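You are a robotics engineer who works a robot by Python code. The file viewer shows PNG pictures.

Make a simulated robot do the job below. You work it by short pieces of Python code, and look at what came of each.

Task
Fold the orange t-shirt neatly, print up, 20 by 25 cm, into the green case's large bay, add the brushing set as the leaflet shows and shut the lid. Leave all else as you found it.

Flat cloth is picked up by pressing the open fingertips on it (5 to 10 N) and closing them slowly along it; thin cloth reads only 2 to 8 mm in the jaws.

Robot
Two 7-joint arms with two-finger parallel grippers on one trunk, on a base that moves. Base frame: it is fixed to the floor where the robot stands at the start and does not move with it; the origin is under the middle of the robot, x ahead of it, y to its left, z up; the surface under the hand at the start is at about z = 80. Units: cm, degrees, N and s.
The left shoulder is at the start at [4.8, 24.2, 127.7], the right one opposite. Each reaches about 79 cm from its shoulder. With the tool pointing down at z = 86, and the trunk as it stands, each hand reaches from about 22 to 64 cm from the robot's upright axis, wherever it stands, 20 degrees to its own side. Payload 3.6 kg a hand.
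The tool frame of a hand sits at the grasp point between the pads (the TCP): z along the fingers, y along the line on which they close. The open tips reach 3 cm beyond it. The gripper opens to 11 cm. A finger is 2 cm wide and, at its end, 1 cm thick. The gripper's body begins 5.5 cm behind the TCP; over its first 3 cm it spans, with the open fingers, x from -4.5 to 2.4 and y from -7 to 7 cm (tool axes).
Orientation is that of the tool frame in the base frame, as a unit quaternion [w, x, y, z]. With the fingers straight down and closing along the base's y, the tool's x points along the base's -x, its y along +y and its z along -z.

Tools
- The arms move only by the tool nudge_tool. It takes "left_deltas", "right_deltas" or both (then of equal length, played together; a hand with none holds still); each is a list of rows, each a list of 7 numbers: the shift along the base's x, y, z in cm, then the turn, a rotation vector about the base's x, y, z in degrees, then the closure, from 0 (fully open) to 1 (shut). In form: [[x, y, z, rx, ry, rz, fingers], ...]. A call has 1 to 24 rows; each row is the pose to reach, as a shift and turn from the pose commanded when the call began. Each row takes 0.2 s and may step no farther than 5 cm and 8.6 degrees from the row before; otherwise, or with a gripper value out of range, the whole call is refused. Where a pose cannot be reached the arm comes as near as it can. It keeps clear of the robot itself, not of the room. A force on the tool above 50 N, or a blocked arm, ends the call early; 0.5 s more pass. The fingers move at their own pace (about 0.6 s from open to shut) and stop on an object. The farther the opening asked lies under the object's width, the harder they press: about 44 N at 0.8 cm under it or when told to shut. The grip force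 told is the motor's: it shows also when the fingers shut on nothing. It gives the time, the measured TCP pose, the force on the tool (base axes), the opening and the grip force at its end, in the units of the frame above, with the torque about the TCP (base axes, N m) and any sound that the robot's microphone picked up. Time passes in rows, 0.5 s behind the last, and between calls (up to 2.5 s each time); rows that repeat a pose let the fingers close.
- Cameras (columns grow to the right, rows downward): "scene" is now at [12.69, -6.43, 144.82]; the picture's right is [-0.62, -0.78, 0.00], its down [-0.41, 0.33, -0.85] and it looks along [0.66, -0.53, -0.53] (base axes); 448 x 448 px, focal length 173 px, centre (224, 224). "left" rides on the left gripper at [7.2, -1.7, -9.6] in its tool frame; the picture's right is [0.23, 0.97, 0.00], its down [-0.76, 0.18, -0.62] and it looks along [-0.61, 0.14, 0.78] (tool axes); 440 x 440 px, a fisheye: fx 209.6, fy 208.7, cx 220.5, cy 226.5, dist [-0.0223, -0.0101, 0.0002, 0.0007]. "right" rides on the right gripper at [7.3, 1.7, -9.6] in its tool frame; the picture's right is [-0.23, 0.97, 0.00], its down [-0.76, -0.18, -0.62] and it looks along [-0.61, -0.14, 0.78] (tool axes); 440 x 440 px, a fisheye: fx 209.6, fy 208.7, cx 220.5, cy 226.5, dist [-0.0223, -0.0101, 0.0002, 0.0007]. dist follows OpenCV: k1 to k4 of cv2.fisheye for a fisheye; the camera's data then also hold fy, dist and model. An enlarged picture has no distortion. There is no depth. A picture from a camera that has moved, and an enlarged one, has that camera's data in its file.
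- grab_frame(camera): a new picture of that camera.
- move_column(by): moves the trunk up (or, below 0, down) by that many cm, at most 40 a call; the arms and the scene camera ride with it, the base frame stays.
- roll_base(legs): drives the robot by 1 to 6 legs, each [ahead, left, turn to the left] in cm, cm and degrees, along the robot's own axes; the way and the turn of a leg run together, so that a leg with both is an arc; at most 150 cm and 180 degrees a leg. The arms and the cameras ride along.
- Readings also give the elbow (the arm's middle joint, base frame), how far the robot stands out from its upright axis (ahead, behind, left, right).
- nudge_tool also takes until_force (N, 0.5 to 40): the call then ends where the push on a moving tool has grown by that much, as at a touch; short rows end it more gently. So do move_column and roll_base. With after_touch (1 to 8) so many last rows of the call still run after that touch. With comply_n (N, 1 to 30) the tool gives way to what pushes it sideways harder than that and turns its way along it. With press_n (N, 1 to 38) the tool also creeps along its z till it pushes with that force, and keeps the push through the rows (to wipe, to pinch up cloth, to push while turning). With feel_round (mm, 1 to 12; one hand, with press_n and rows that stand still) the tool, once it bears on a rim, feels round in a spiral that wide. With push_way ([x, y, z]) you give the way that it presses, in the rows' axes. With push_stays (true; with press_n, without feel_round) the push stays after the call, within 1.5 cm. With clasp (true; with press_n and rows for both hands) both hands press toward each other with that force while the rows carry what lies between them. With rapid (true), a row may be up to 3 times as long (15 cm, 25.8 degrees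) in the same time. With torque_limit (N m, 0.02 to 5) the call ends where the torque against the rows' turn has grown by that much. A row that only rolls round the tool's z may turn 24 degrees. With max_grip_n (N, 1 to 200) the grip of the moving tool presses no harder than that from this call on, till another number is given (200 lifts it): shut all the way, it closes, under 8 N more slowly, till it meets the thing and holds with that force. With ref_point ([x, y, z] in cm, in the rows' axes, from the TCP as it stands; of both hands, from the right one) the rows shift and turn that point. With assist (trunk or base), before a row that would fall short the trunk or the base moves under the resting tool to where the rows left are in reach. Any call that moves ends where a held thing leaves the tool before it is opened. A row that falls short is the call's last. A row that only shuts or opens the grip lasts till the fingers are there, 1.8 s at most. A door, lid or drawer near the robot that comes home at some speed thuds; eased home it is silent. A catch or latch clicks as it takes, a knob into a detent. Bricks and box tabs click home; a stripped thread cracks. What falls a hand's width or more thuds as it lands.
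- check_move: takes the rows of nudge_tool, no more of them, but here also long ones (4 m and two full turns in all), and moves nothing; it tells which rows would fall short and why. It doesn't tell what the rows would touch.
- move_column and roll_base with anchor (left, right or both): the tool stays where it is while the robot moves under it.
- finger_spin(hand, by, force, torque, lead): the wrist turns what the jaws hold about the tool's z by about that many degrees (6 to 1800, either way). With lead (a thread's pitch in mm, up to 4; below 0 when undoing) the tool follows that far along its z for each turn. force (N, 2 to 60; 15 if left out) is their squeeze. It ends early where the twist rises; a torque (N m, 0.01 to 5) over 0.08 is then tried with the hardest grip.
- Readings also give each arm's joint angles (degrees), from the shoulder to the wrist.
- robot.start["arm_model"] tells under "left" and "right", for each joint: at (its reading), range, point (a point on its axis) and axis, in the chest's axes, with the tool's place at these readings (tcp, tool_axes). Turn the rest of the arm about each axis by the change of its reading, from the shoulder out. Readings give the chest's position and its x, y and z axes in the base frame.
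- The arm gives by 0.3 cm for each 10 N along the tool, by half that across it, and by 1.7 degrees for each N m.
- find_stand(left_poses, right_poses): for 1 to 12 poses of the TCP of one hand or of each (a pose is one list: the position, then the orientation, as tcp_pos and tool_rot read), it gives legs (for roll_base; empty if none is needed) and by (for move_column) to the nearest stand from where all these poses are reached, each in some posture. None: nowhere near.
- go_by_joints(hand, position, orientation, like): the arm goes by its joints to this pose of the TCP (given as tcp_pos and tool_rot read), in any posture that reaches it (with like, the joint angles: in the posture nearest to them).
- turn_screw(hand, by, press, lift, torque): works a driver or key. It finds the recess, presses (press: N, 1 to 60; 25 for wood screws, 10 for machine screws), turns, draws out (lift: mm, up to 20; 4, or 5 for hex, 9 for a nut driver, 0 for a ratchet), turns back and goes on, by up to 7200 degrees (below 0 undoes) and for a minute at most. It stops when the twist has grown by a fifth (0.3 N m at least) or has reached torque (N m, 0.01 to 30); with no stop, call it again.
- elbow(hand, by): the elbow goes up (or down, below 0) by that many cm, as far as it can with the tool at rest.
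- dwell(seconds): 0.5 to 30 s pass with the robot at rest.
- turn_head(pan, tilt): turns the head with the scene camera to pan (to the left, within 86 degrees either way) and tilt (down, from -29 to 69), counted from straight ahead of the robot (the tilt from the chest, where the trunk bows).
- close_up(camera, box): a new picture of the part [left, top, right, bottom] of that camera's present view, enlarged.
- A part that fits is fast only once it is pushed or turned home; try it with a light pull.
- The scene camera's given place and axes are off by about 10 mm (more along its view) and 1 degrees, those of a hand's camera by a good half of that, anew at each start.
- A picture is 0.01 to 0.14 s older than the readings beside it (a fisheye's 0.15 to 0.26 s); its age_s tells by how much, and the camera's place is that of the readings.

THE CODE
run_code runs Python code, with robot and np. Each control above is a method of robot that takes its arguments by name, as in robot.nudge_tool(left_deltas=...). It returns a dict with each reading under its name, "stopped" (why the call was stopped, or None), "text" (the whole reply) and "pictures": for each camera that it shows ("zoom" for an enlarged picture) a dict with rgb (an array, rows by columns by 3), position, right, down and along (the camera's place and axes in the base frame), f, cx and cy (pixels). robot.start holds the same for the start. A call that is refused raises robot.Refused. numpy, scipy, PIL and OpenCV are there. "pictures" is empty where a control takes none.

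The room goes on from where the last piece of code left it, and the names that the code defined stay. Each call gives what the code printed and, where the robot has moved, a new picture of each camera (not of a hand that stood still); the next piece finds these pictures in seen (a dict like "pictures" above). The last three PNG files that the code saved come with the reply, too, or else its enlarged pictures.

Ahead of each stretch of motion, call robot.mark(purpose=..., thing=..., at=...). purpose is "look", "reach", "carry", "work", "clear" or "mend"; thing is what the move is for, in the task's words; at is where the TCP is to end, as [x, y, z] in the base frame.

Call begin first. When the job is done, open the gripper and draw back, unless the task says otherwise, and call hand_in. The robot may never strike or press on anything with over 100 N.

Request:
begin()

```text
The code runs in /workdir/runs/start0.
time_s: 0.0
left_tcp_pos: [43.41, -2.52, 134.49]
left_tool_rot: [0.0, 0.0, 1.0, -0.004]
left_ft_force: [0.0, 0.0, 0.0]
left_ft_torque: [0.0, 0.0, 0.0]
left_width: 11.0
left_grip_force: 0.1
left_joint angles: [135.4, 1.2, -101.8, 66.3, -89.4, 120.2, -157.5]
left_elbow: [28.8, 21.99, 147.69]
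right_tcp_pos: [27.51, -30.69, 119.27]
right_tool_rot: [-0.004, 0.0, 1.0, -0.002]
right_ft_force: [0.0, 0.0, 0.0]
right_ft_torque: [0.0, 0.0, 0.0]
right_width: 11.0
right_grip_force: 0.1
right_joint angles: [130.9, 79.2, -102.3, 140.2, 156.5, -124.7, 105.9]
right_elbow: [12.09, -54.32, 132.3]
trunk travel left (down, up): [-39.2, 37.1]
robot x, y, heading: [0.28, 0.05, 0.1]
stands out: [49.0, 27.0, 30.0, 61.0]
chest position: [2.84, -0.02, 127.84]
chest axes: [[0.9969, 0.0, -0.0782], [0.0, 1.0, 0.0002], [0.0782, -0.0002, 0.9969]]
head pan, tilt: [-38.6, 31.7]
at 0 s; pictures: scene, right, left
```

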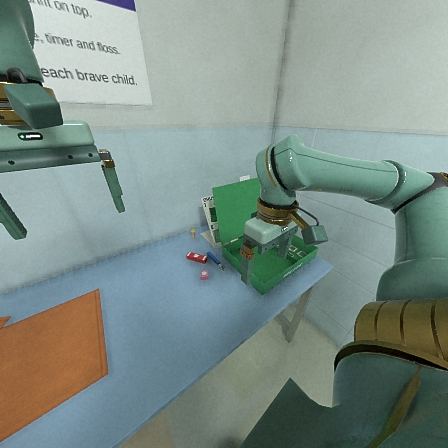

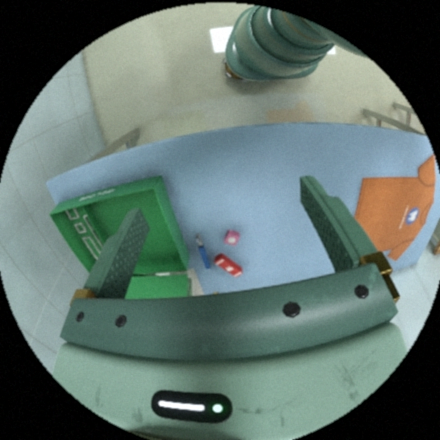

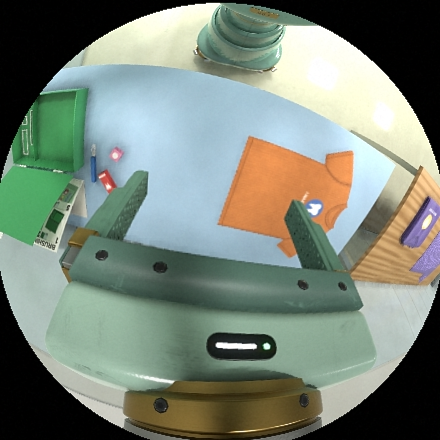

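```python
import json
from PIL import Image
print(robot.start.keys())
for k,v in robot.start['pictures'].items():
    print(k,{a:b for a,b in v.items() if a!='rgb'})
print(robot.start['arm_model'])
def save(p,name,scale=1):
    im=Image.fromarray(np.asarray(p['rgb']).astype(np.uint8))
    if scale!=1: im=im.resize((int(im.width*scale),int(im.height*scale)),Image.LANCZOS)
    im.save(name)
r=robot.close_up(camera='scene',box=[170,160,340,330])
print(r['text'])
print({a:b for a,b in r['pictures']['zoom'].items() if a!='rgb'}, r['pictures']['zoom']['rgb'].shape)
save(r['pictures']['zoom'],'a.png',2)
r=robot.close_up(camera='left',box=[0,80,170,260])
save(r['pictures']['zoom'],'b.png',2)
r=robot.close_up(camera='left',box=[200,110,380,290])
save(r['pictures']['zoom'],'c.png',2)
```

```text
dict_keys(['stopped', 'text', 'time_s', 'left_tcp_pos', 'left_tool_rot', 'left_ft_force', 'left_ft_torque', 'left_width', 'left_grip_force', 'left_joint angles', 'left_elbow', 'right_tcp_pos', 'right_tool_rot', 'right_ft_force', 'right_ft_torque', 'right_width', 'right_grip_force', 'right_joint angles', 'right_elbow', 'trunk travel left (down, up)', 'robot x, y, heading', 'stands out', 'chest position', 'chest axes', 'head pan, tilt', 'pictures', 'arm_model'])
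scene {'position': array([ 12.69,  -6.43, 144.82]), 'right': array([-6.239e-01, -7.815e-01,  1.000e-04]), 'down': array([-0.4114,  0.3283, -0.8503]), 'along': array([ 0.6645, -0.5305, -0.5263]), 'f': 173.4, 'cx': 224.0, 'cy': 224.0, 'age_s': 0.041}
right {'position': array([ 20.28, -28.96, 128.87]), 'right': array([ 0.2266,  0.974 , -0.0037]), 'down': array([ 0.7667, -0.176 ,  0.6174]), 'along': array([ 0.6008, -0.1427, -0.7866]), 'f': 209.6, 'cx': 220.5, 'cy': 226.5, 'fy': 208.7, 'dist': array([-0.0223, -0.0101,  0.0002,  0.0007]), 'model': 'fisheye', 'age_s': 0.195}
left {'position': array([ 36.26,  -4.12, 144.02]), 'right': array([-0.2277,  0.9737, -0.0061]), 'down': array([0.7617, 0.1821, 0.6218]), 'along': array([ 0.6067,  0.1369, -0.7831]), 'f': 209.6, 'cx': 220.5, 'cy': 226.5, 'fy': 208.7, 'dist': array([-0.0223, -0.0101,  0.0002,  0.0007]), 'model': 'fisheye', 'age_s': 0.166}
{'left': {'at': [135.4, 1.24, -101.82, 66.28, -89.38, 120.25, -157.45], 'range': [[-66.0, 170.0], [-23.0, 147.0], [-147.0, 147.0], [2.0, 144.0], [-164.0, 164.0], [-164.0, 164.0], [-172.0, 172.0]], 'point': [[1.95, 17.39, 0.02], [1.95, 24.2, 0.02], [8.52, 24.4, 6.68], [24.31, 22.02, 21.86], [29.95, 15.05, 25.47], [38.36, -2.32, 28.77], [38.79, -2.36, 23.29]], 'axis': [[0.0, -1.0, 0.0002], [-0.7123, 0.0002, 0.7019], [-0.7017, -0.0218, -0.7121], [0.6941, 0.2046, -0.6902], [-0.4294, 0.8872, -0.1688], [0.2921, 0.8038, 0.5183], [-0.0784, 0.0079, 0.9969]], 'slides': [False, False, False, False, False, False, False], 'tcp': [39.85, -2.47, 9.83], 'tool_axes': [[-0.9969, -0.0003, -0.0784], [0.0004, 1.0, -0.0079], [0.0784, -0.0079, -0.9969]]}, 'right': {'at': [130.94, 79.24, -102.3, 140.24, 156.52, -124.69, 105.92], 'range': [[-66.0, 170.0], [-23.0, 147.0], [-147.0, 147.0], [2.0, 144.0], [-164.0, 164.0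], [-164.0, 164.0], [-172.0, 172.0]], 'point': [[1.95, -17.34, 0.03], [1.95, -24.15, 0.03], [3.27, -33.34, 1.18], [8.87, -54.26, 5.22], [15.16, -47.65, 8.39], [23.87, -30.58, 12.41], [24.26, -30.6, 6.92]], 'axis': [[0.0, -1.0, 0.0002], [0.6555, -0.0002, -0.7552], [0.141, -0.9824, 0.1226], [-0.4825, 0.04, 0.875], [0.4446, 0.8719, 0.2053], [0.866, 0.236, -0.4409], [0.0707, -0.0037, -0.9975]], 'slides': [False, False, False, False, False, False, False], 'tcp': [25.21, -30.65, -6.54], 'tool_axes': [[-0.9975, -0.0004, -0.0707], [-0.0001, 1.0, -0.0037], [0.0707, -0.0037, -0.9975]]}}
2.63 times; it has an f, cx and cy of its own
{'position': array([ 12.69,  -6.43, 144.82]), 'right': array([-6.239e-01, -7.815e-01,  1.000e-04]), 'down': array([-0.4114,  0.3283, -0.8503]), 'along': array([ 0.6645, -0.5305, -0.5263]), 'f': 456.8, 'cx': 142.3, 'cy': 168.7, 'age_s': 0.041} (448, 448, 3)
at 0 s; pictures: a.png, b.png, c.png
```

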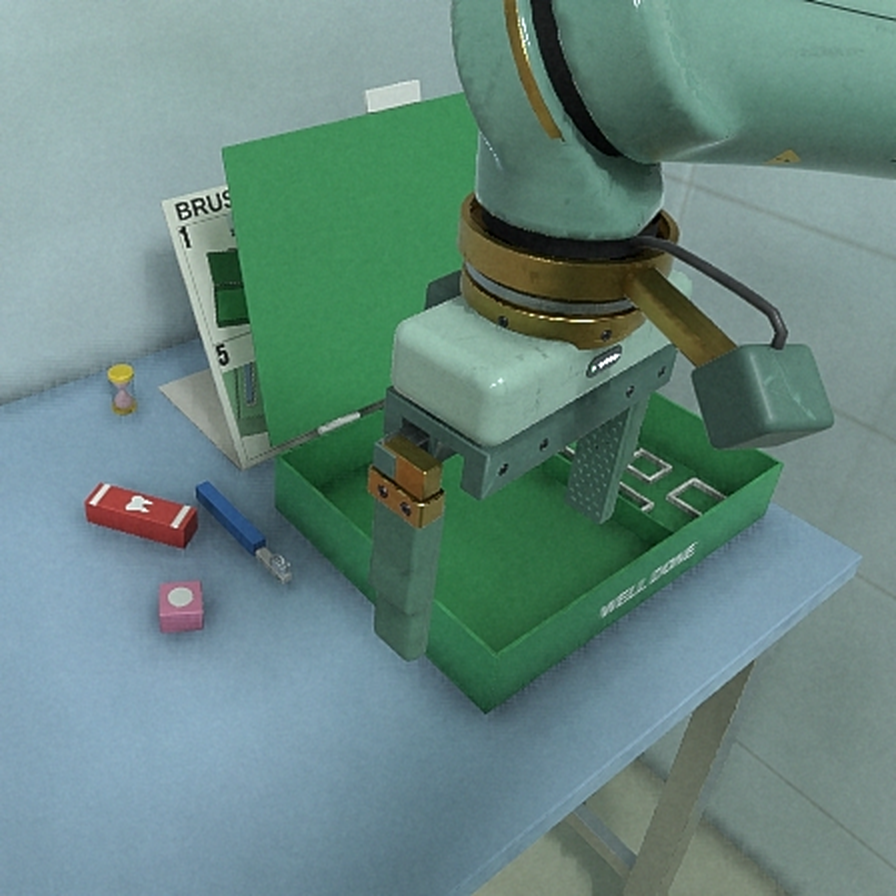

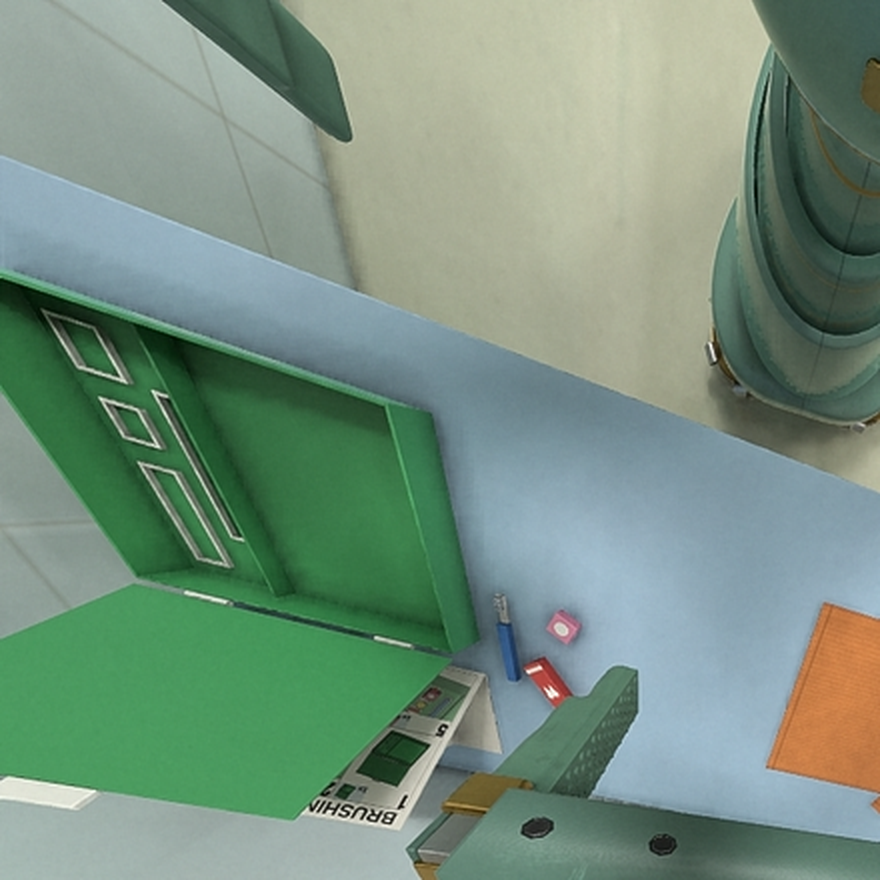

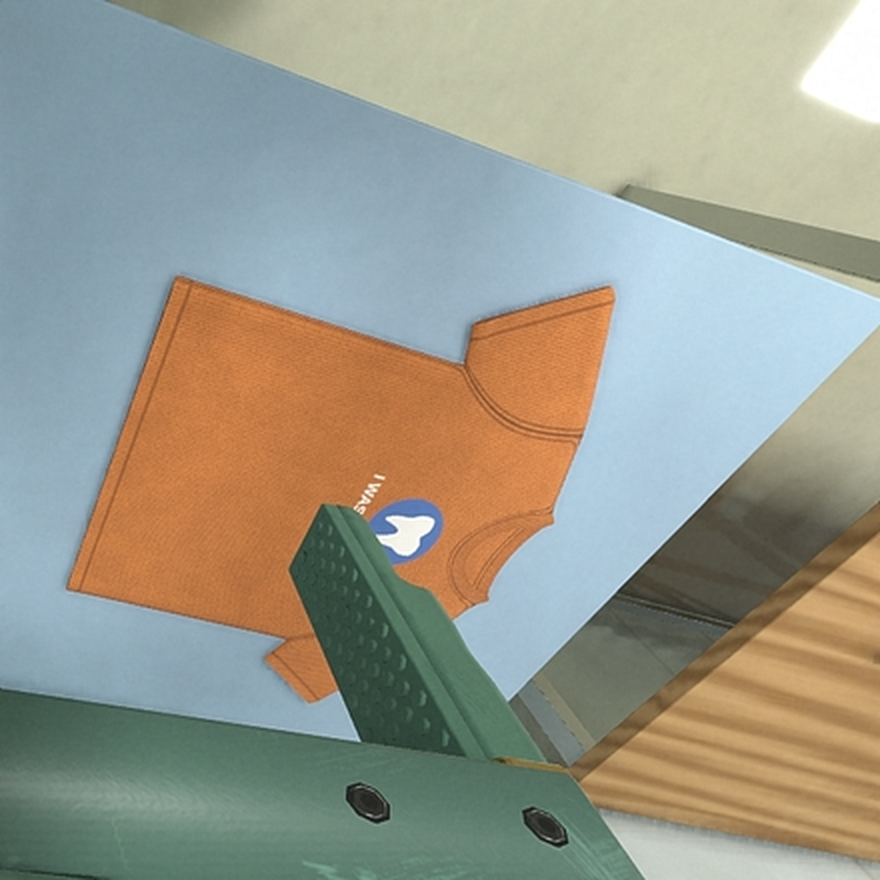

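```python
robot.mark(purpose="look",thing="t-shirt and wall notice",at=[43.4,-2.5,134.5])
r=robot.turn_head(pan=15,tilt=35)
print(r['text'])
S1=r['pictures'].get('scene') or robot.grab_frame(camera='scene')['pictures']['scene']
print({a:b for a,b in S1.items() if a!='rgb'})
save(S1,'a.png',2)
```

```text
time_s: 1.6
left_tcp_pos: [43.41, -2.52, 134.49]
left_tool_rot: [0.0, 0.0, 1.0, -0.004]
left_ft_force: [-0.1, 0.0, 0.1]
left_ft_torque: [0.0, -0.01, 0.0]
left_width: 11.0
left_grip_force: 0.1
left_joint angles: [135.4, 1.2, -101.8, 66.3, -89.4, 120.2, -157.4]
left_elbow: [28.8, 21.99, 147.69]
right_tcp_pos: [27.51, -30.69, 119.27]
right_tool_rot: [-0.004, 0.0, 1.0, -0.002]
right_ft_force: [-0.1, 0.0, 0.0]
right_ft_torque: [0.0, -0.01, 0.0]
right_width: 11.0
right_grip_force: 0.0
right_joint angles: [130.9, 79.2, -102.3, 140.2, 156.5, -124.7, 105.9]
right_elbow: [12.09, -54.32, 132.3]
trunk travel left (down, up): [-39.2, 37.1]
robot x, y, heading: [0.28, 0.05, 0.1]
stands out: [49.0, 27.0, 30.0, 61.0]
chest position: [2.84, -0.01, 127.84]
chest axes: [[0.9969, 0.0, -0.0782], [0.0, 1.0, 0.0002], [0.0782, -0.0002, 0.9969]]
head pan, tilt: [15.0, 35.0]
{'position': array([ 14.37,   2.56, 144.24]), 'right': array([ 2.581e-01, -9.661e-01, -3.000e-04]), 'down': array([-0.555 , -0.148 , -0.8186]), 'along': array([ 0.7908,  0.2114, -0.5744]), 'f': 173.4, 'cx': 224.0, 'cy': 224.0, 'age_s': 0.054}
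at 2 s; pictures: scene, a.png
```

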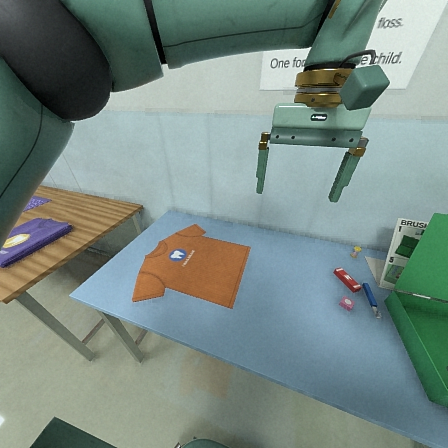

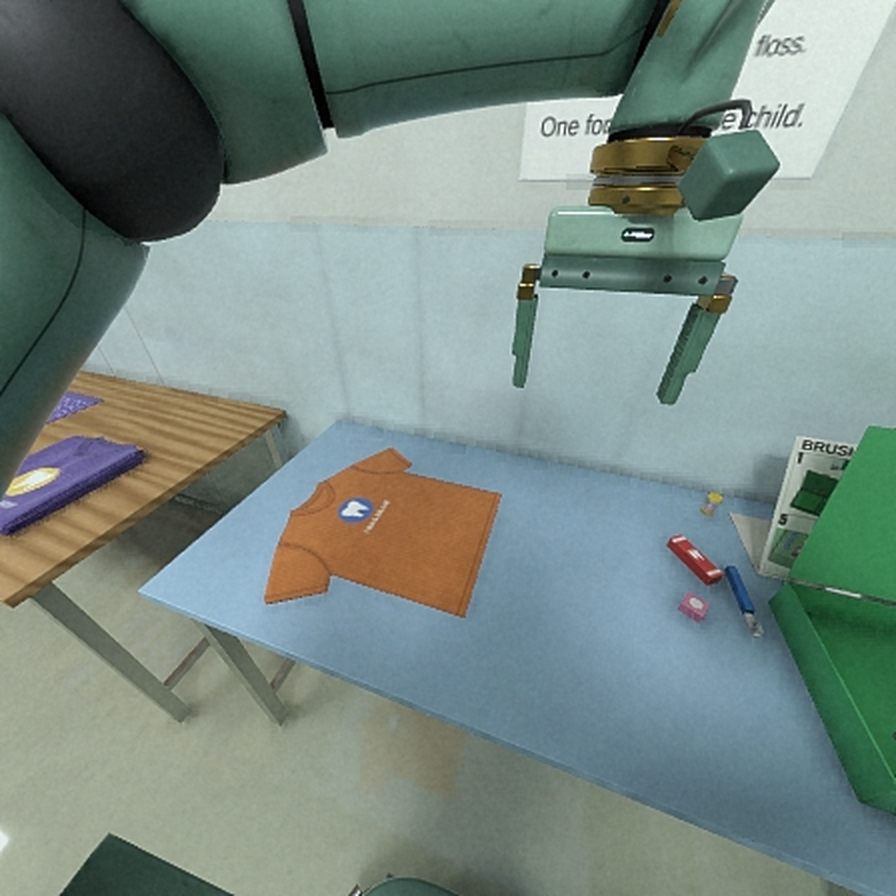

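```python
def zoom(cam,box,name=None,s=2):
    r=robot.close_up(camera=cam,box=box)
    p=r['pictures']['zoom']
    if name: save(p,name,s)
    return p
Z1=zoom('scene',[120,195,260,335],'a.png')
Z2=zoom('scene',[0,170,110,280],'b.png')
Z3=zoom('scene',[325,205,448,328],'c.png')
def ray(p,u,v):
    if p.get('model')=='fisheye':
        import cv2
        K=np.array([[p['f'],0,p['cx']],[0,p['fy'],p['cy']],[0,0,1]])
        x=(u-p['cx'])/p['f']; y=(v-p['cy'])/p['fy']
        td=np.hypot(x,y); k=p['dist']; t=td
        for _ in range(20):
            f=t*(1+k[0]*t**2+k[1]*t**4+k[2]*t**6+k[3]*t**8)-td
            df=1+3*k[0]*t**2+5*k[1]*t**4+7*k[2]*t**6+9*k[3]*t**8
            t-=f/df
        s=np.sin(t)/td if td>1e-9 else 1
        d=x*s*p['right']+y*s*p['down']+np.cos(t)*p['along']
    else:
        d=(u-p['cx'])/p['f']*p['right']+(v-p['cy'])/p.get('fy',p['f'])*p['down']+p['along']
    return np.array(p['position']),d/np.linalg.norm(d)
def onz(p,u,v,z=80):
    o,d=ray(p,u,v); return o+d*(z-o[2])/d[2]
def proj(p,X):
    X=np.atleast_2d(X)-p['position']
    x=X@p['right'];y=X@p['down'];z=X@p['along']
    if p.get('model')=='fisheye':
        r=np.hypot(x,y); t=np.arctan2(r,z); k=p['dist']
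        td=t*(1+k[0]*t**2+k[1]*t**4+k[2]*t**6+k[3]*t**8)
        return np.c_[p['cx']+p['f']*td*x/np.maximum(r,1e-9),p['cy']+p['fy']*td*y/np.maximum(r,1e-9)]
    return np.c_[p['cx']+p['f']*x/z,p['cy']+p.get('fy',p['f'])*y/z]
def tri(*obs):
    A=np.zeros((3,3));b=np.zeros(3);R=[]
    for p,u,v in obs:
        o,d=ray(p,u,v);M=np.eye(3)-np.outer(d,d);A+=M;b+=M@o;R.append((o,M))
    X=np.linalg.solve(A,b)
    return X,[round(float(np.linalg.norm(M@(X-o))),2) for o,M in R]
np.set_printoptions(precision=2,suppress=True)
```

```text
at 2 s; pictures: a.png, b.png, c.png
```

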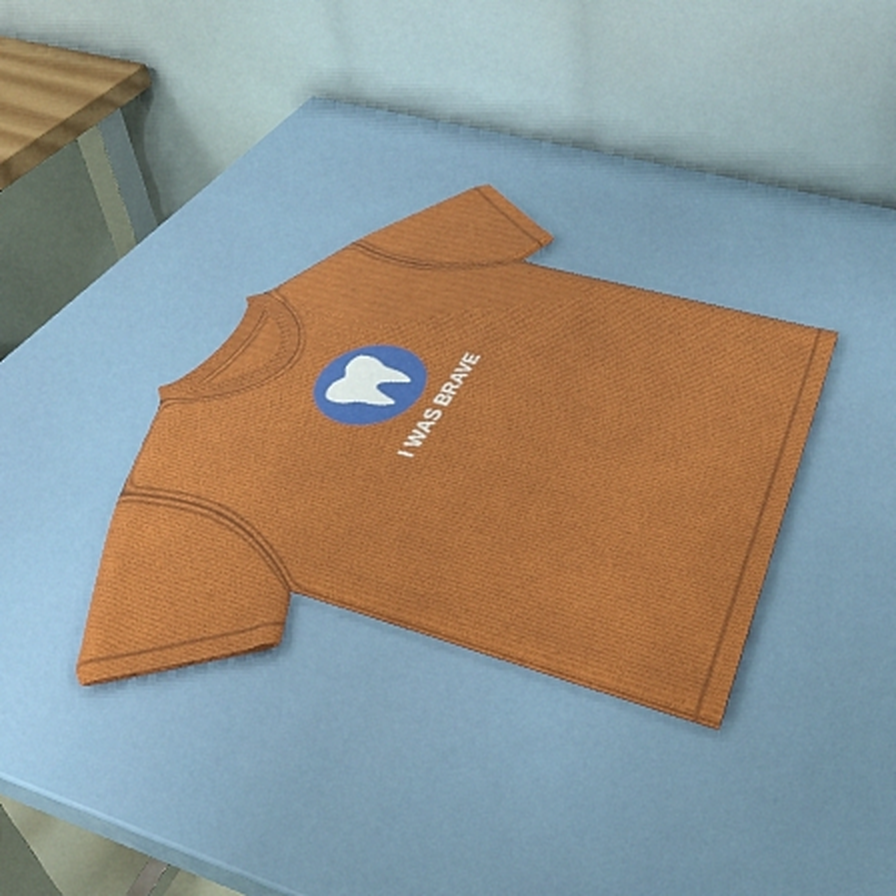

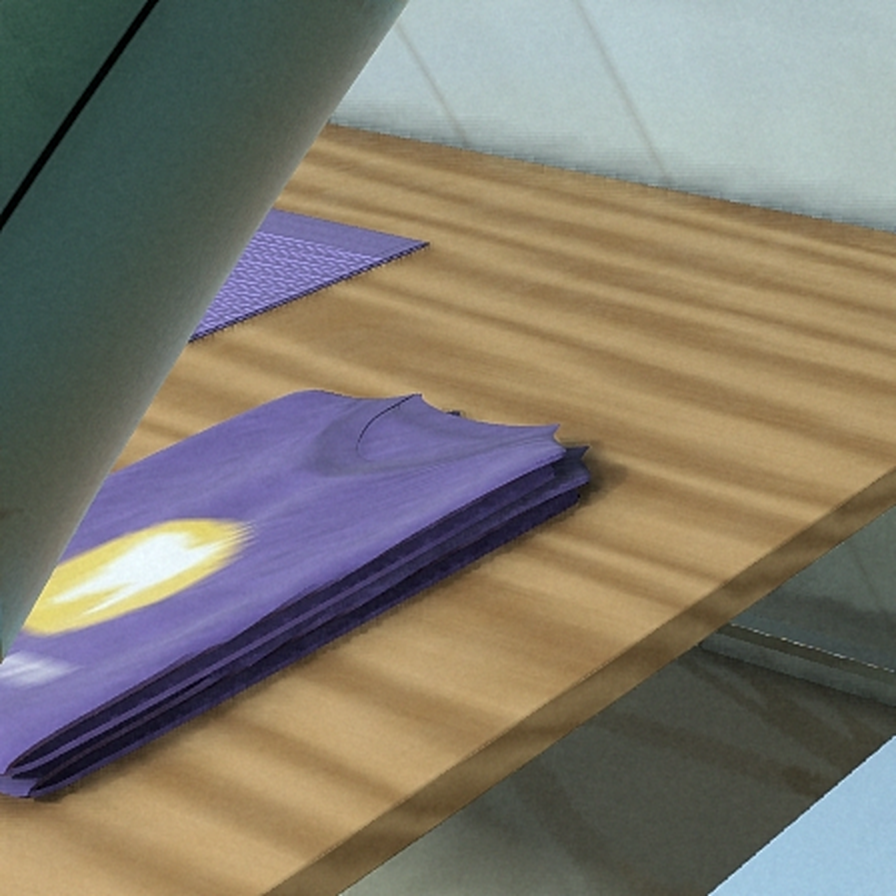

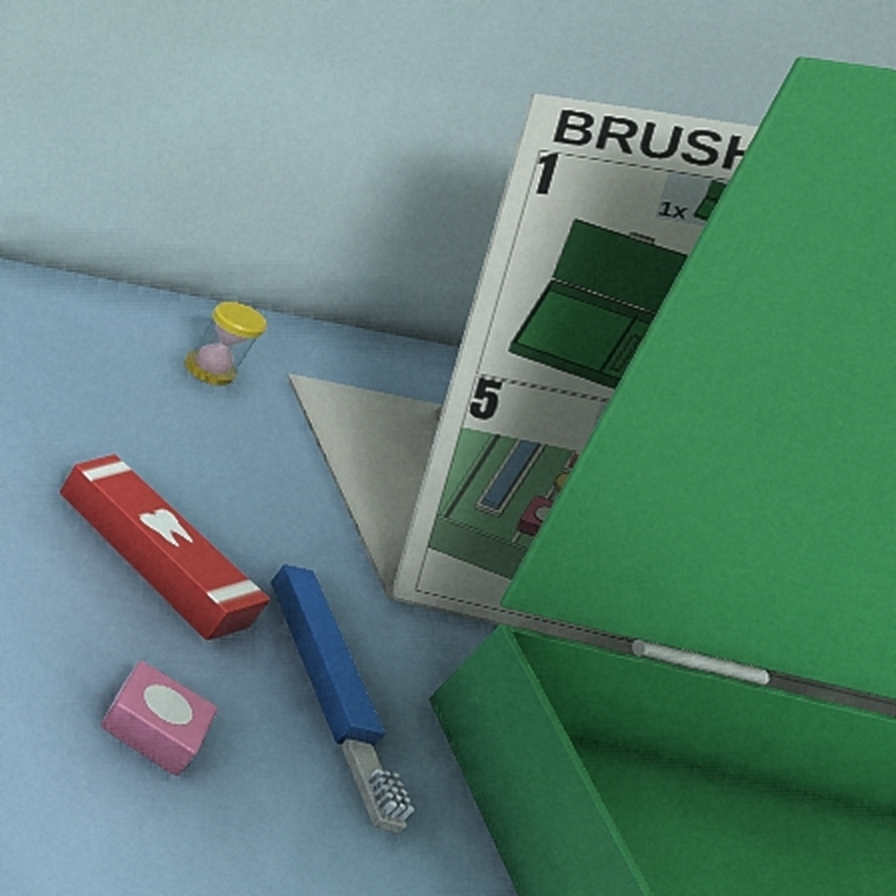

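```python
import cv2
S0=robot.start['pictures']['scene'];L0=robot.start['pictures']['left'];R0=robot.start['pictures']['right']
pts={'hem_near':(720,728),'hem_far':(838,331),'pit_near':(291,592),'pit_far':(527,261),'slv_near_lo':(279,645),'slv_near_hi':(79,686),'slv_far_lo':(553,239),'slv_far_hi':(487,184),'sh_near':(120,495),'sh_far':(355,243),'neck_near':(160,387),'neck_far':(248,297),'logo':(370,384),'txt0':(404,455),'txt1':(474,354),'tablecorner':(314,97)}
for k,(u,v) in pts.items(): print(k,onz(Z1,u/2,v/2,80))
def ortho(p,x0,x1,y0,y1,z=80,s=10,grid=5,name=None):
    # up = +x, left=+y
    H=int((x1-x0)*s);W=int((y1-y0)*s)
    xs=x1-(np.arange(H)+.5)/s; ys=y1-(np.arange(W)+.5)/s
    X,Y=np.meshgrid(xs,ys,indexing='ij')
    P=np.c_[X.ravel(),Y.ravel(),np.full(X.size,z)]
    uv=proj(p,P).astype(np.float32)
    im=cv2.remap(np.asarray(p['rgb']).astype(np.uint8),uv[:,0].reshape(H,W)-.5,uv[:,1].reshape(H,W)-.5,cv2.INTER_CUBIC)
    im=np.ascontiguousarray(im)
    if grid:
        ov=im.copy()
        for x in np.arange(np.ceil(x0/grid)*grid,x1,grid):
            r=int((x1-x)*s);cv2.line(ov,(0,r),(W,r),(255,255,255),1)
        for y in np.arange(np.ceil(y0/grid)*grid,y1,grid):
            c=int((y1-y)*s);cv2.line(ov,(c,0),(c,H),(255,255,255),1)
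        im=cv2.addWeighted(im,.7,ov,.3,0)
        for x in np.arange(np.ceil(x0/grid)*grid,x1,grid):
            r=int((x1-x)*s);cv2.putText(im,'%g'%x,(2,r-2),0,.4,(255,255,0),1)
        for y in np.arange(np.ceil(y0/grid)*grid,y1,grid):
            c=int((y1-y)*s);cv2.putText(im,'%g'%y,(c+2,12),0,.4,(255,255,0),1)
    if name: Image.fromarray(im).save(name)
    return im
ortho(S1,20,110,-80,80,s=7,grid=10,name='a.png')
ortho(L0,20,110,-80,80,s=7,grid=10,name='b.png')
ortho(R0,20,110,-80,80,s=7,grid=10,name='c.png');
```

```text
hem_near [49.44  8.6  80.  ]
hem_far [85.81  6.51 80.  ]
pit_near [51.14 38.08 80.  ]
pit_far [87.87 35.4  80.  ]
slv_near_lo [47.5 36.8 80. ]
slv_near_hi [41.88 47.19 80.  ]
slv_far_lo [91.6 34.2 80. ]
slv_far_hi [98.43 43.71 80.  ]
sh_near [55.12 54.21 80.  ]
sh_far [86.23 51.96 80.  ]
neck_near [65.24 58.09 80.  ]
neck_far [76.79 57.38 80.  ]
logo [69.88 41.99 80.  ]
txt0 [63.82 36.07 80.  ]
txt1 [75.24 35.28 80.  ]
tablecorner [109.46  69.38  80.  ]
at 2 s; pictures: a.png, b.png, c.png
```

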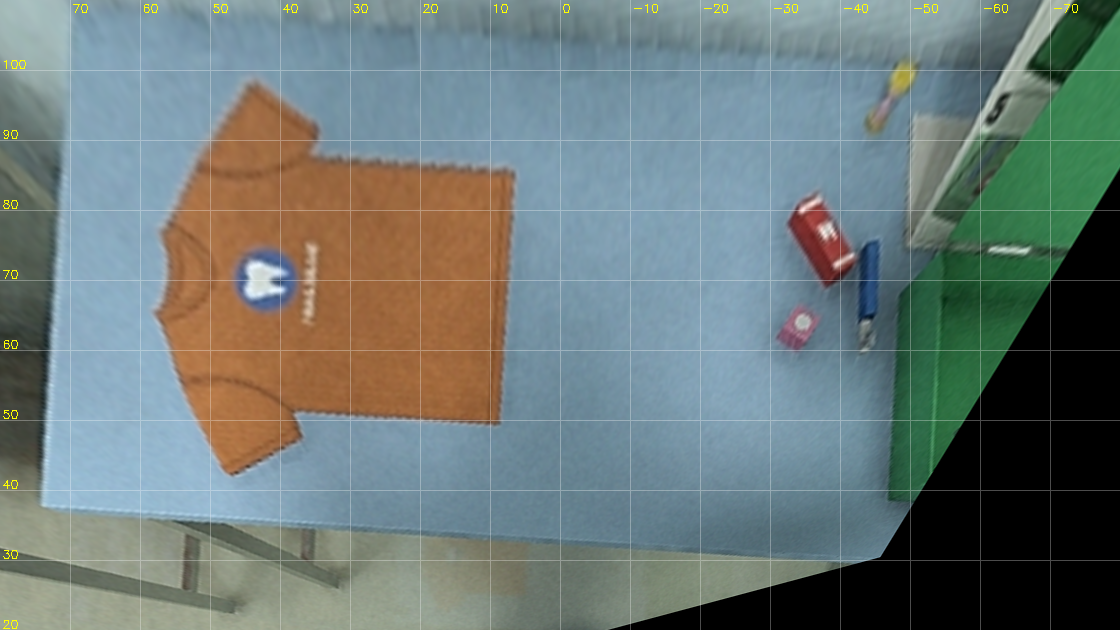

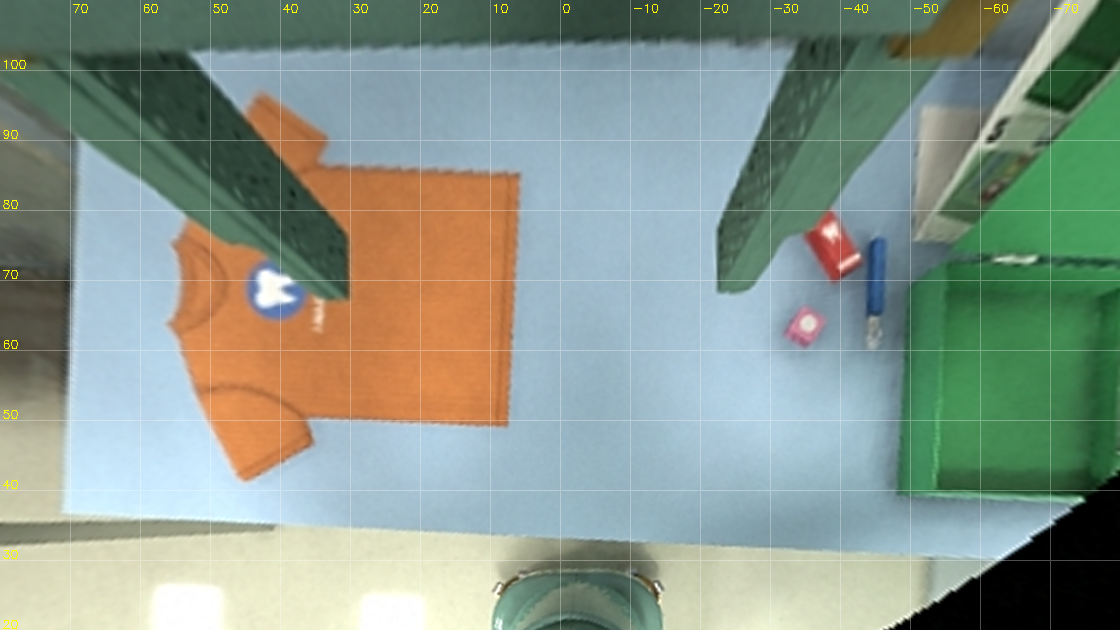

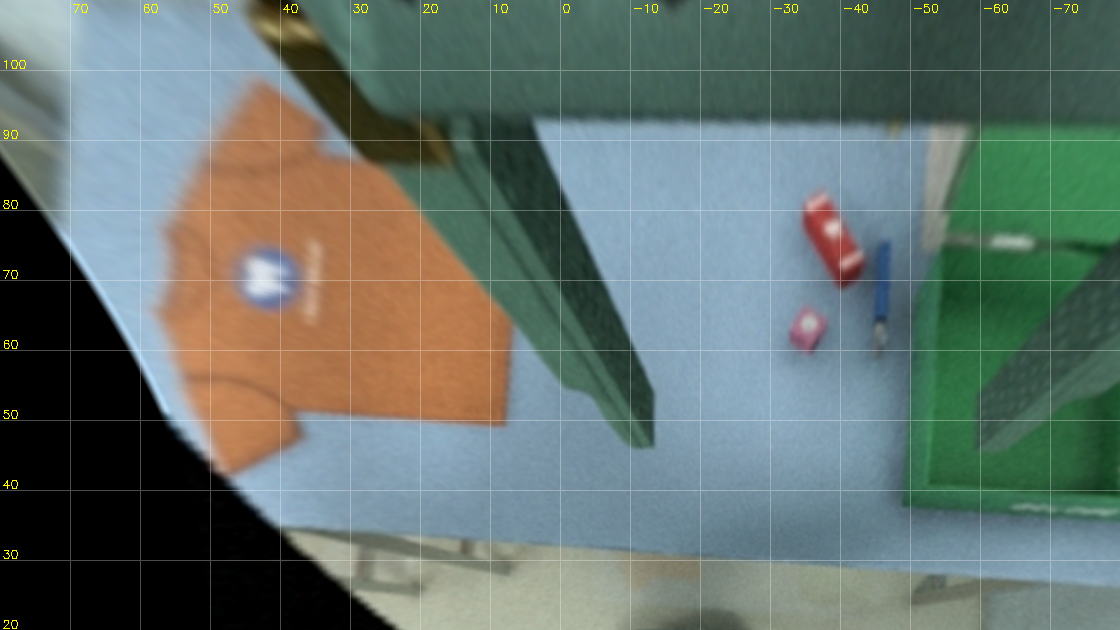

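```python
zoom('right',[190,0,400,150],'a.png')
zoom('left',[170,0,330,120],'b.png')
D=[0,0,1,0]
for x in [60,65,70,75,80,85,90,100]:
    r=robot.find_stand(left_poses=[[x,20,83]+D])
    print(x,r['text'])
r=robot.check_move(left_deltas=[[42,9,-51,0,0,0,0]])
print(r['text'])
r=robot.check_move(left_deltas=[[27,22,-51,0,0,0,0]])
print(r['text'])
```

```text
60 legs: [[7.5, 0.0, 0.0]]
by: -10.0
65 legs: [[7.5, 0.0, 0.0]]
by: -20.0
70 legs: [[15.0, 7.5, 0.0]]
by: -20.0
75 legs: [[22.5, 0.0, 0.0]]
by: -10.0
80 legs: [[22.5, 0.0, 0.0], [0.0, 0.0, -15.0]]
by: -10.0
85 legs: [[22.5, 0.0, 0.0], [0.0, 0.0, -30.0]]
by: -10.0
90 legs: [[22.5, 7.5, 0.0], [0.0, 0.0, -60.0]]
by: -10.0
100 legs: [[22.5, 15.0, 0.0], [0.0, 0.0, -60.0]]
by: -10.0
left hand would fall short: row 1 (row 1: joint 7 at its end (1 is at the shoulder); short by 43.2 cm and 0.0 degrees; no clear posture reaches the last pose from here; it does with the base 20.0 cm ahead and 0.0 to the left and the trunk moved by -30.0; with assist the robot looks for a place from which the rows are in reach)
left hand would fall short: row 1 (row 1: joint 7 at its end (1 is at the shoulder); short by 20.9 cm and 0.0 degrees; the last pose is in reach with the trunk moved by -30.0 cm; with assist the robot looks for a place from which the rows are in reach)
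at 2 s; pictures: scene, a.png, b.png
```

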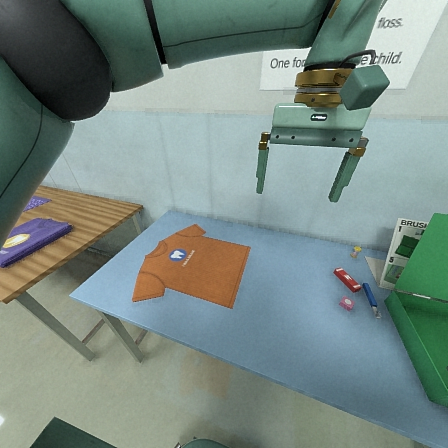

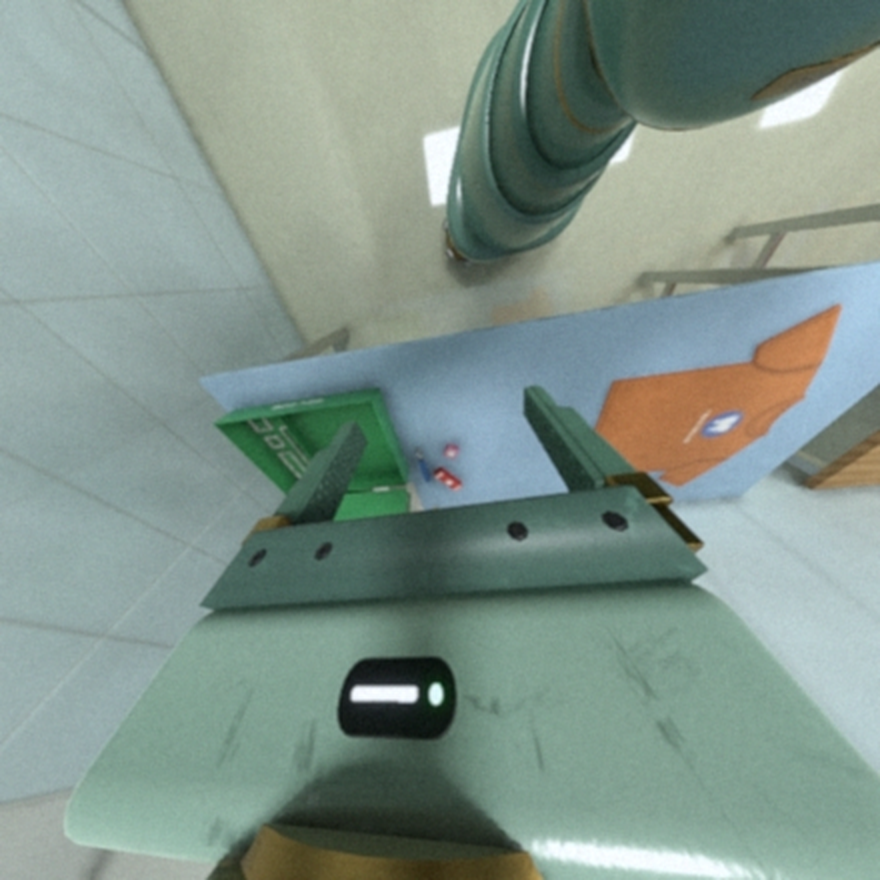

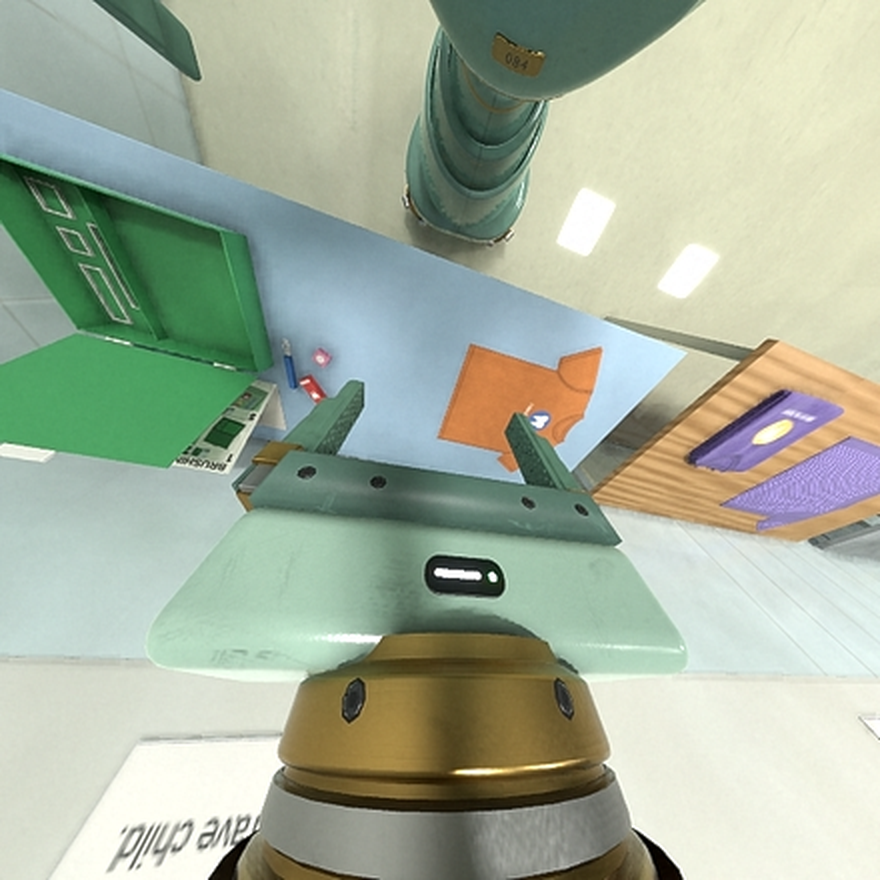

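```python
ZR=zoom('right',[190,0,400,150]);ZL=zoom('left',[170,0,330,120])
def closest_axis(p,u,v):
    o,d=ray(p,u/2,v/2); o=o-np.array([.28,.05,0])
    t=-(o[:2]@d[:2])/(d[:2]@d[:2]); X=o+t*d
    return X, round(float(np.hypot(*X[:2])),1)
print('R left sil')
for uv in [(522,0),(500,38),(475,90),(455,160),(447,230)]: print(uv,closest_axis(ZR,*uv))
print('R right sil')
for uv in [(635,128),(610,170),(585,205),(560,240)]: print(uv,closest_axis(ZR,*uv))
print('R chest')
for uv in [(588,0),(590,50),(610,100),(650,127),(720,127),(800,105),(880,55)]:
    o,d=ray(ZR,uv[0]/2,uv[1]/2); t=-o[1]/d[1]; print(uv,closest_axis(ZR,*uv),o+t*d)
print('L')
for uv in [(432,0),(445,50),(480,88),(520,99),(580,85),(640,55),(697,0),(425,70),(415,130),(405,190),(548,105),(535,160),(522,215)]:
    o,d=ray(ZL,uv[0]/2,uv[1]/2); print(uv,closest_axis(ZL,*uv),[ (o+d*(x-o[0])/d[0]).round(1) for x in (10,)])
from scipy.spatial.transform import Rotation as Rot
AM=robot.start['arm_model']
def fk(hand,q):
    m=AM[hand];R=np.eye(3);t=np.zeros(3);pts=[]
    for i in range(7):
        a=np.array(m['axis'][i]);a/=np.linalg.norm(a);p=np.array(m['point'][i])
        pts.append(R@p+t)
        Ri=Rot.from_rotvec(a*np.radians(q[i]-m['at'][i])).as_matrix()
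        t=R@(p-Ri@p)+t;R=R@Ri
    return R@np.array(m['tcp'])+t,R@np.array(m['tool_axes']).T,pts
for h in('left','right'):
    p,R,pts=fk(h,AM[h]['at']);C=np.array(robot.start['chest axes']).T
    print(C@p+robot.start['chest position'],C@R)
```

```text
R left sil
(522, 0) (array([ -7.28, -11.07,  68.31]), 13.2)
(500, 38) (array([ -7.54, -12.87,  62.89]), 14.9)
(475, 90) (array([ -7.59, -15.55,  52.74]), 17.3)
(455, 160) (array([ -7.23, -18.16,  25.01]), 19.5)
(447, 230) (array([ -7.33, -17.7 , -93.5 ]), 19.2)
R right sil
(635, 128) (array([ 9.39,  3.1 , 76.14]), 9.9)
(610, 170) (array([12.22,  2.97, 71.82]), 12.6)
(585, 205) (array([15.18,  2.34, 66.27]), 15.4)
(560, 240) (array([19.41,  0.39, 60.79]), 19.4)
R chest
(588, 0) (array([-3.81, -3.56, 71.61]), 5.2) [-6.81  0.   63.71]
(590, 50) (array([-1.31, -1.  , 68.18]), 1.7) [-1.76  0.   66.12]
(610, 100) (array([ 4.36,  2.19, 69.84]), 4.9) [ 5.76  0.   74.08]
(650, 127) (array([10.43,  3.11, 79.42]), 10.9) [11.65  0.   84.28]
(720, 127) (array([14.42,  2.55, 91.34]), 14.6) [15.16  0.   94.43]
(800, 105) (array([15.78,  2.14, 98.65]), 15.9) [ 16.35   0.   100.78]
(880, 55) (array([ 15.18,   2.33, 102.02]), 15.4) [ 15.83   0.   104.06]
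L
(432, 0) (array([  3.79, -13.32,  77.03]), 13.8) [array([ 10. , -11.6,  89.4])]
(445, 50) (array([  2.47, -11.42,  66.17]), 11.7) [array([10. , -9.8, 83. ])]
(480, 88) (array([-0.08, -3.35, 54.26]), 3.4) [array([10. , -3.5, 78.6])]
(520, 99) (array([ 1.67,  5.78, 60.5 ]), 6.0) [array([10. ,  3.5, 80.1])]
(580, 85) (array([ 6.92, 12.25, 81.48]), 14.1) [array([10. , 10.7, 87.5])]
(640, 55) (array([10.22, 14.28, 95.75]), 17.6) [array([10. , 14.7, 94.8])]
(697, 0) (array([ 10.72,  14.5 , 103.1 ]), 18.0) [array([ 10. ,  15.3, 101.5])]
(425, 70) (array([  5.17, -14.87,  65.73]), 15.7) [array([ 10. , -13.2,  77.3])]
(415, 130) (array([  8.71, -17.63,  52.93]), 19.7) [array([ 10. , -17.1,  56.3])]
(405, 190) (array([ 17.85, -20.19,  44.85]), 26.9) [array([ 10. , -27.3,   0.4])]
(548, 105) (array([ 4.89, 10.43, 69.93]), 11.5) [array([10. ,  8.2, 81.4])]
(535, 160) (array([ 8.48, 13.33, 60.37]), 15.8) [array([10. , 12.6, 64.1])]
(522, 215) (array([16.48, 15.97, 54.23]), 22.9) [array([10. , 23. , 23.1])]
[ 43.34  -2.49 134.52] [[-1.   -0.    0.  ]
 [-0.    1.   -0.01]
 [-0.   -0.01 -1.  ]]
[ 27.46 -30.67 119.34] [[-1.   -0.   -0.01]
 [-0.    1.   -0.  ]
 [ 0.01 -0.   -1.  ]]
at 2 s; pictures: 024_zoom.png, 025_zoom.png
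```

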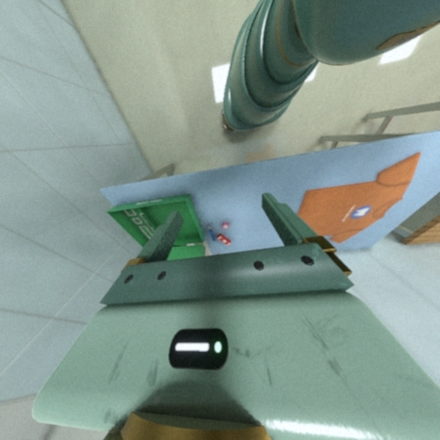

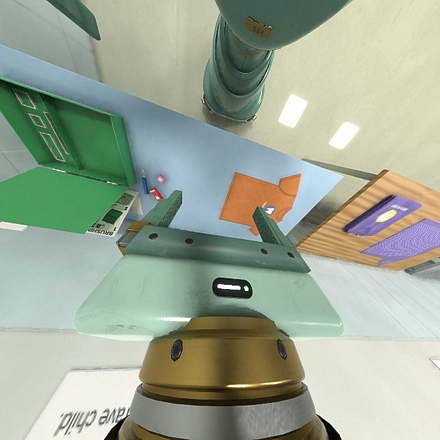

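```python
print('plate',tri((ZL,518/2,53/2),(ZR,800/2,68/2)))
# table height from shirt corners: scene vs left camera
ZLs=zoom('left',[200,110,380,290])
for n,a,b in [('hem_near',(720,728),(175,276)),('hem_far',(838,331),(66,590)),('slv_near_hi',(79,686),(613,287)),('neck_near',(160,387),(554,522)),('pit_near',(291,592),(464,364))]:
    print(n,tri((Z1,a[0]/2,a[1]/2),(ZLs,b[0]/2,b[1]/2)))
for by in (0,):
  for x in [70,75,80,85,90]:
    for z in [83,100,120]:
        r=robot.find_stand(left_poses=[[x,22,z]+D],right_poses=[[x,-22,z]+D])
        print(x,z,r['text'].replace('\n',' '))
zoom('right',[230,0,350,90],'a.png')
p=robot.grab_frame(camera='right')['pictures']['right'];save(p,'b.png',2)
p=robot.grab_frame(camera='left')['pictures']['left'];save(p,'c.png',2)
```

```text
plate (array([14.78, -0.16, 99.33]), [0.55, 0.55])
hem_near (array([49.36,  8.07, 79.78]), [0.57, 0.57])
hem_far (array([85.53,  6.18, 80.06]), [0.35, 0.35])
slv_near_hi (array([41.32, 45.88, 80.47]), [0.82, 0.82])
neck_near (array([63.19, 55.42, 81.86]), [0.82, 0.82])
pit_near (array([50.34, 36.83, 80.73]), [0.76, 0.76])
70 83 legs: [[15.0, 7.5, 0.0]] by: -20.0
70 100 legs: [[15.0, 0.0, 0.0]] by: -10.0
70 120 legs: [[22.5, 0.0, 0.0]] by: -10.0
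75 83 legs: [[22.5, 0.0, 0.0]] by: -10.0
75 100 legs: [[22.5, 0.0, 0.0]] by: -10.0
75 120 legs: [[22.5, 0.0, 0.0]] by: -10.0
80 83 legs: [[22.5, 0.0, 0.0]] by: -10.0
80 100 legs: [[22.5, 0.0, 0.0]] by: -10.0
80 120 legs: [[22.5, 0.0, 0.0]] by: -10.0
85 83 legs: [[22.5, 0.0, 0.0]] by: -10.0
85 100 legs: [[22.5, 0.0, 0.0]] by: -10.0
85 120 legs: None by: None
90 83 legs: None by: None
90 100 legs: None by: None
90 120 legs: None by: None
at 2 s; pictures: scene, a.png, b.png, c.png
```

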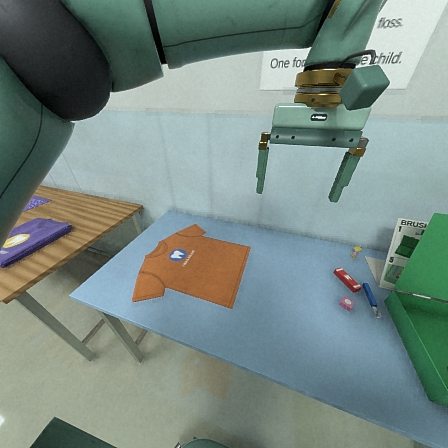

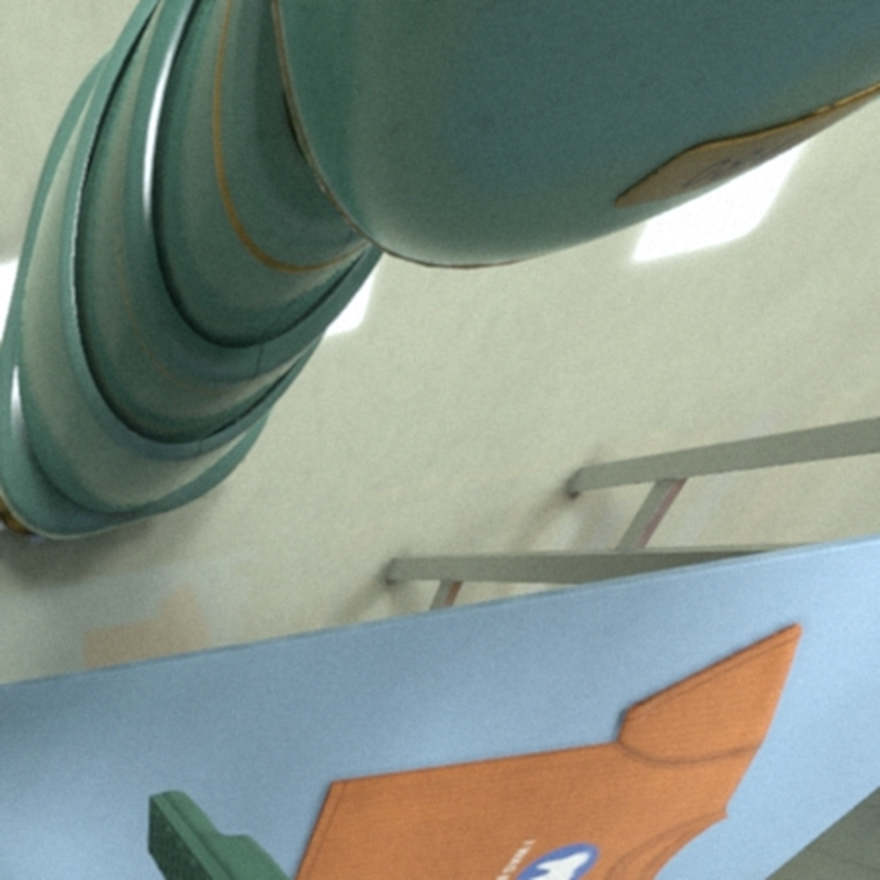

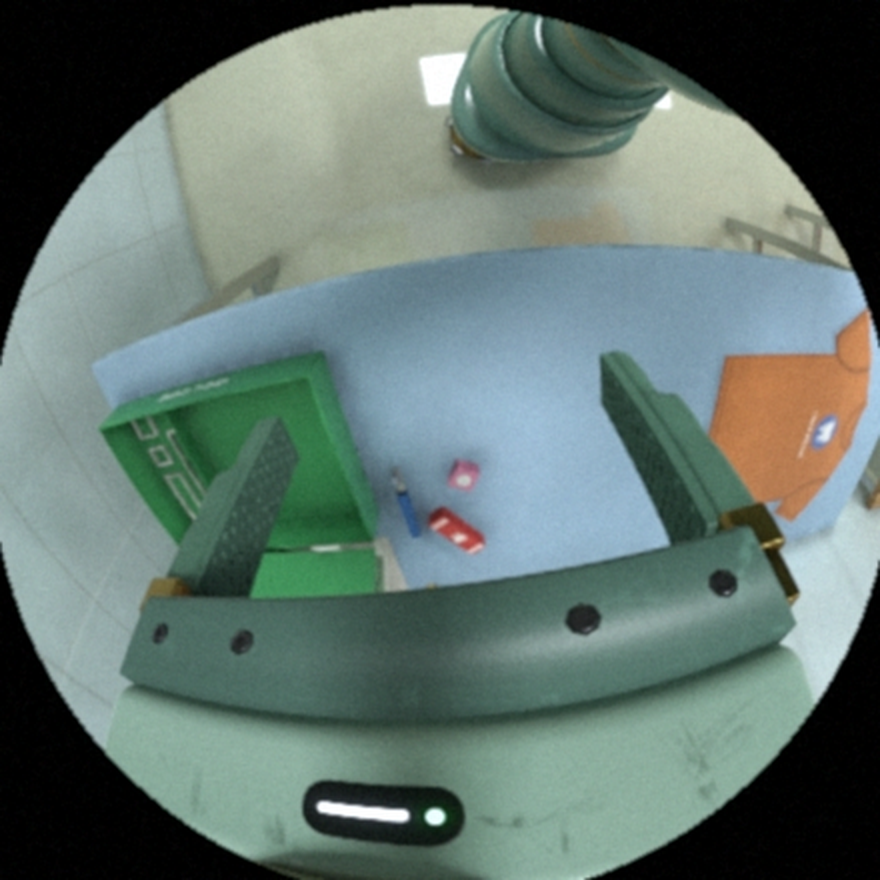

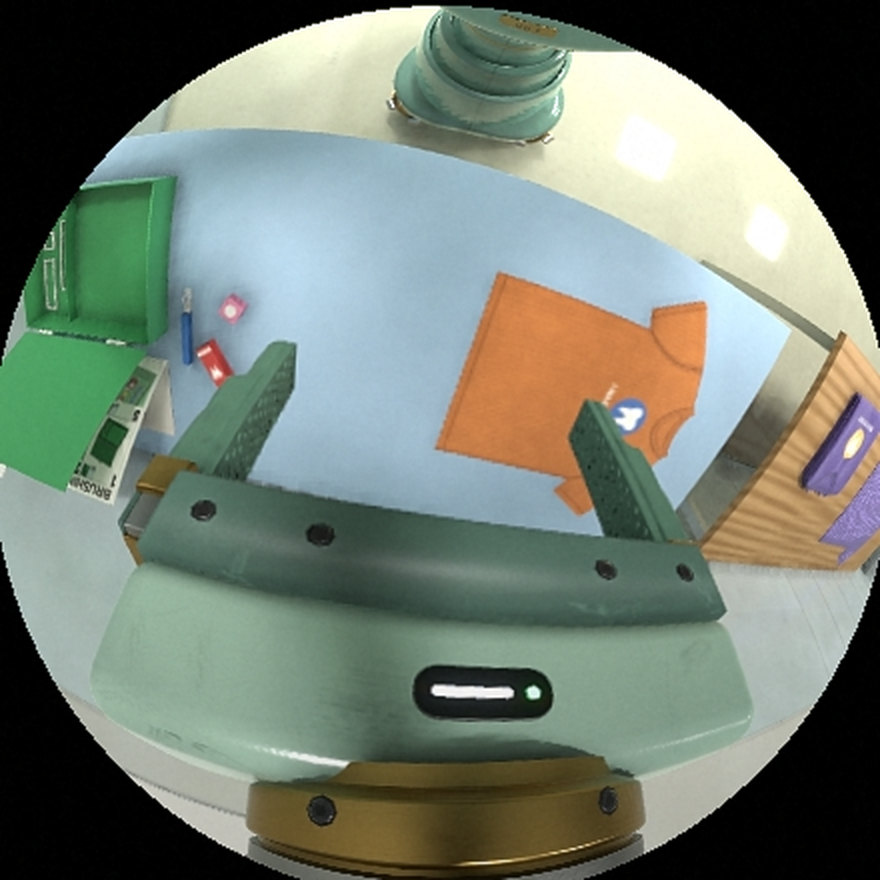

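```python
zoom('scene',[125,275,175,325],'a.png')
zoom('scene',[205,265,255,315],'b.png')
zoom('scene',[135,225,190,280],'c.png');
```

```text
at 2 s; pictures: a.png, b.png, c.png
```

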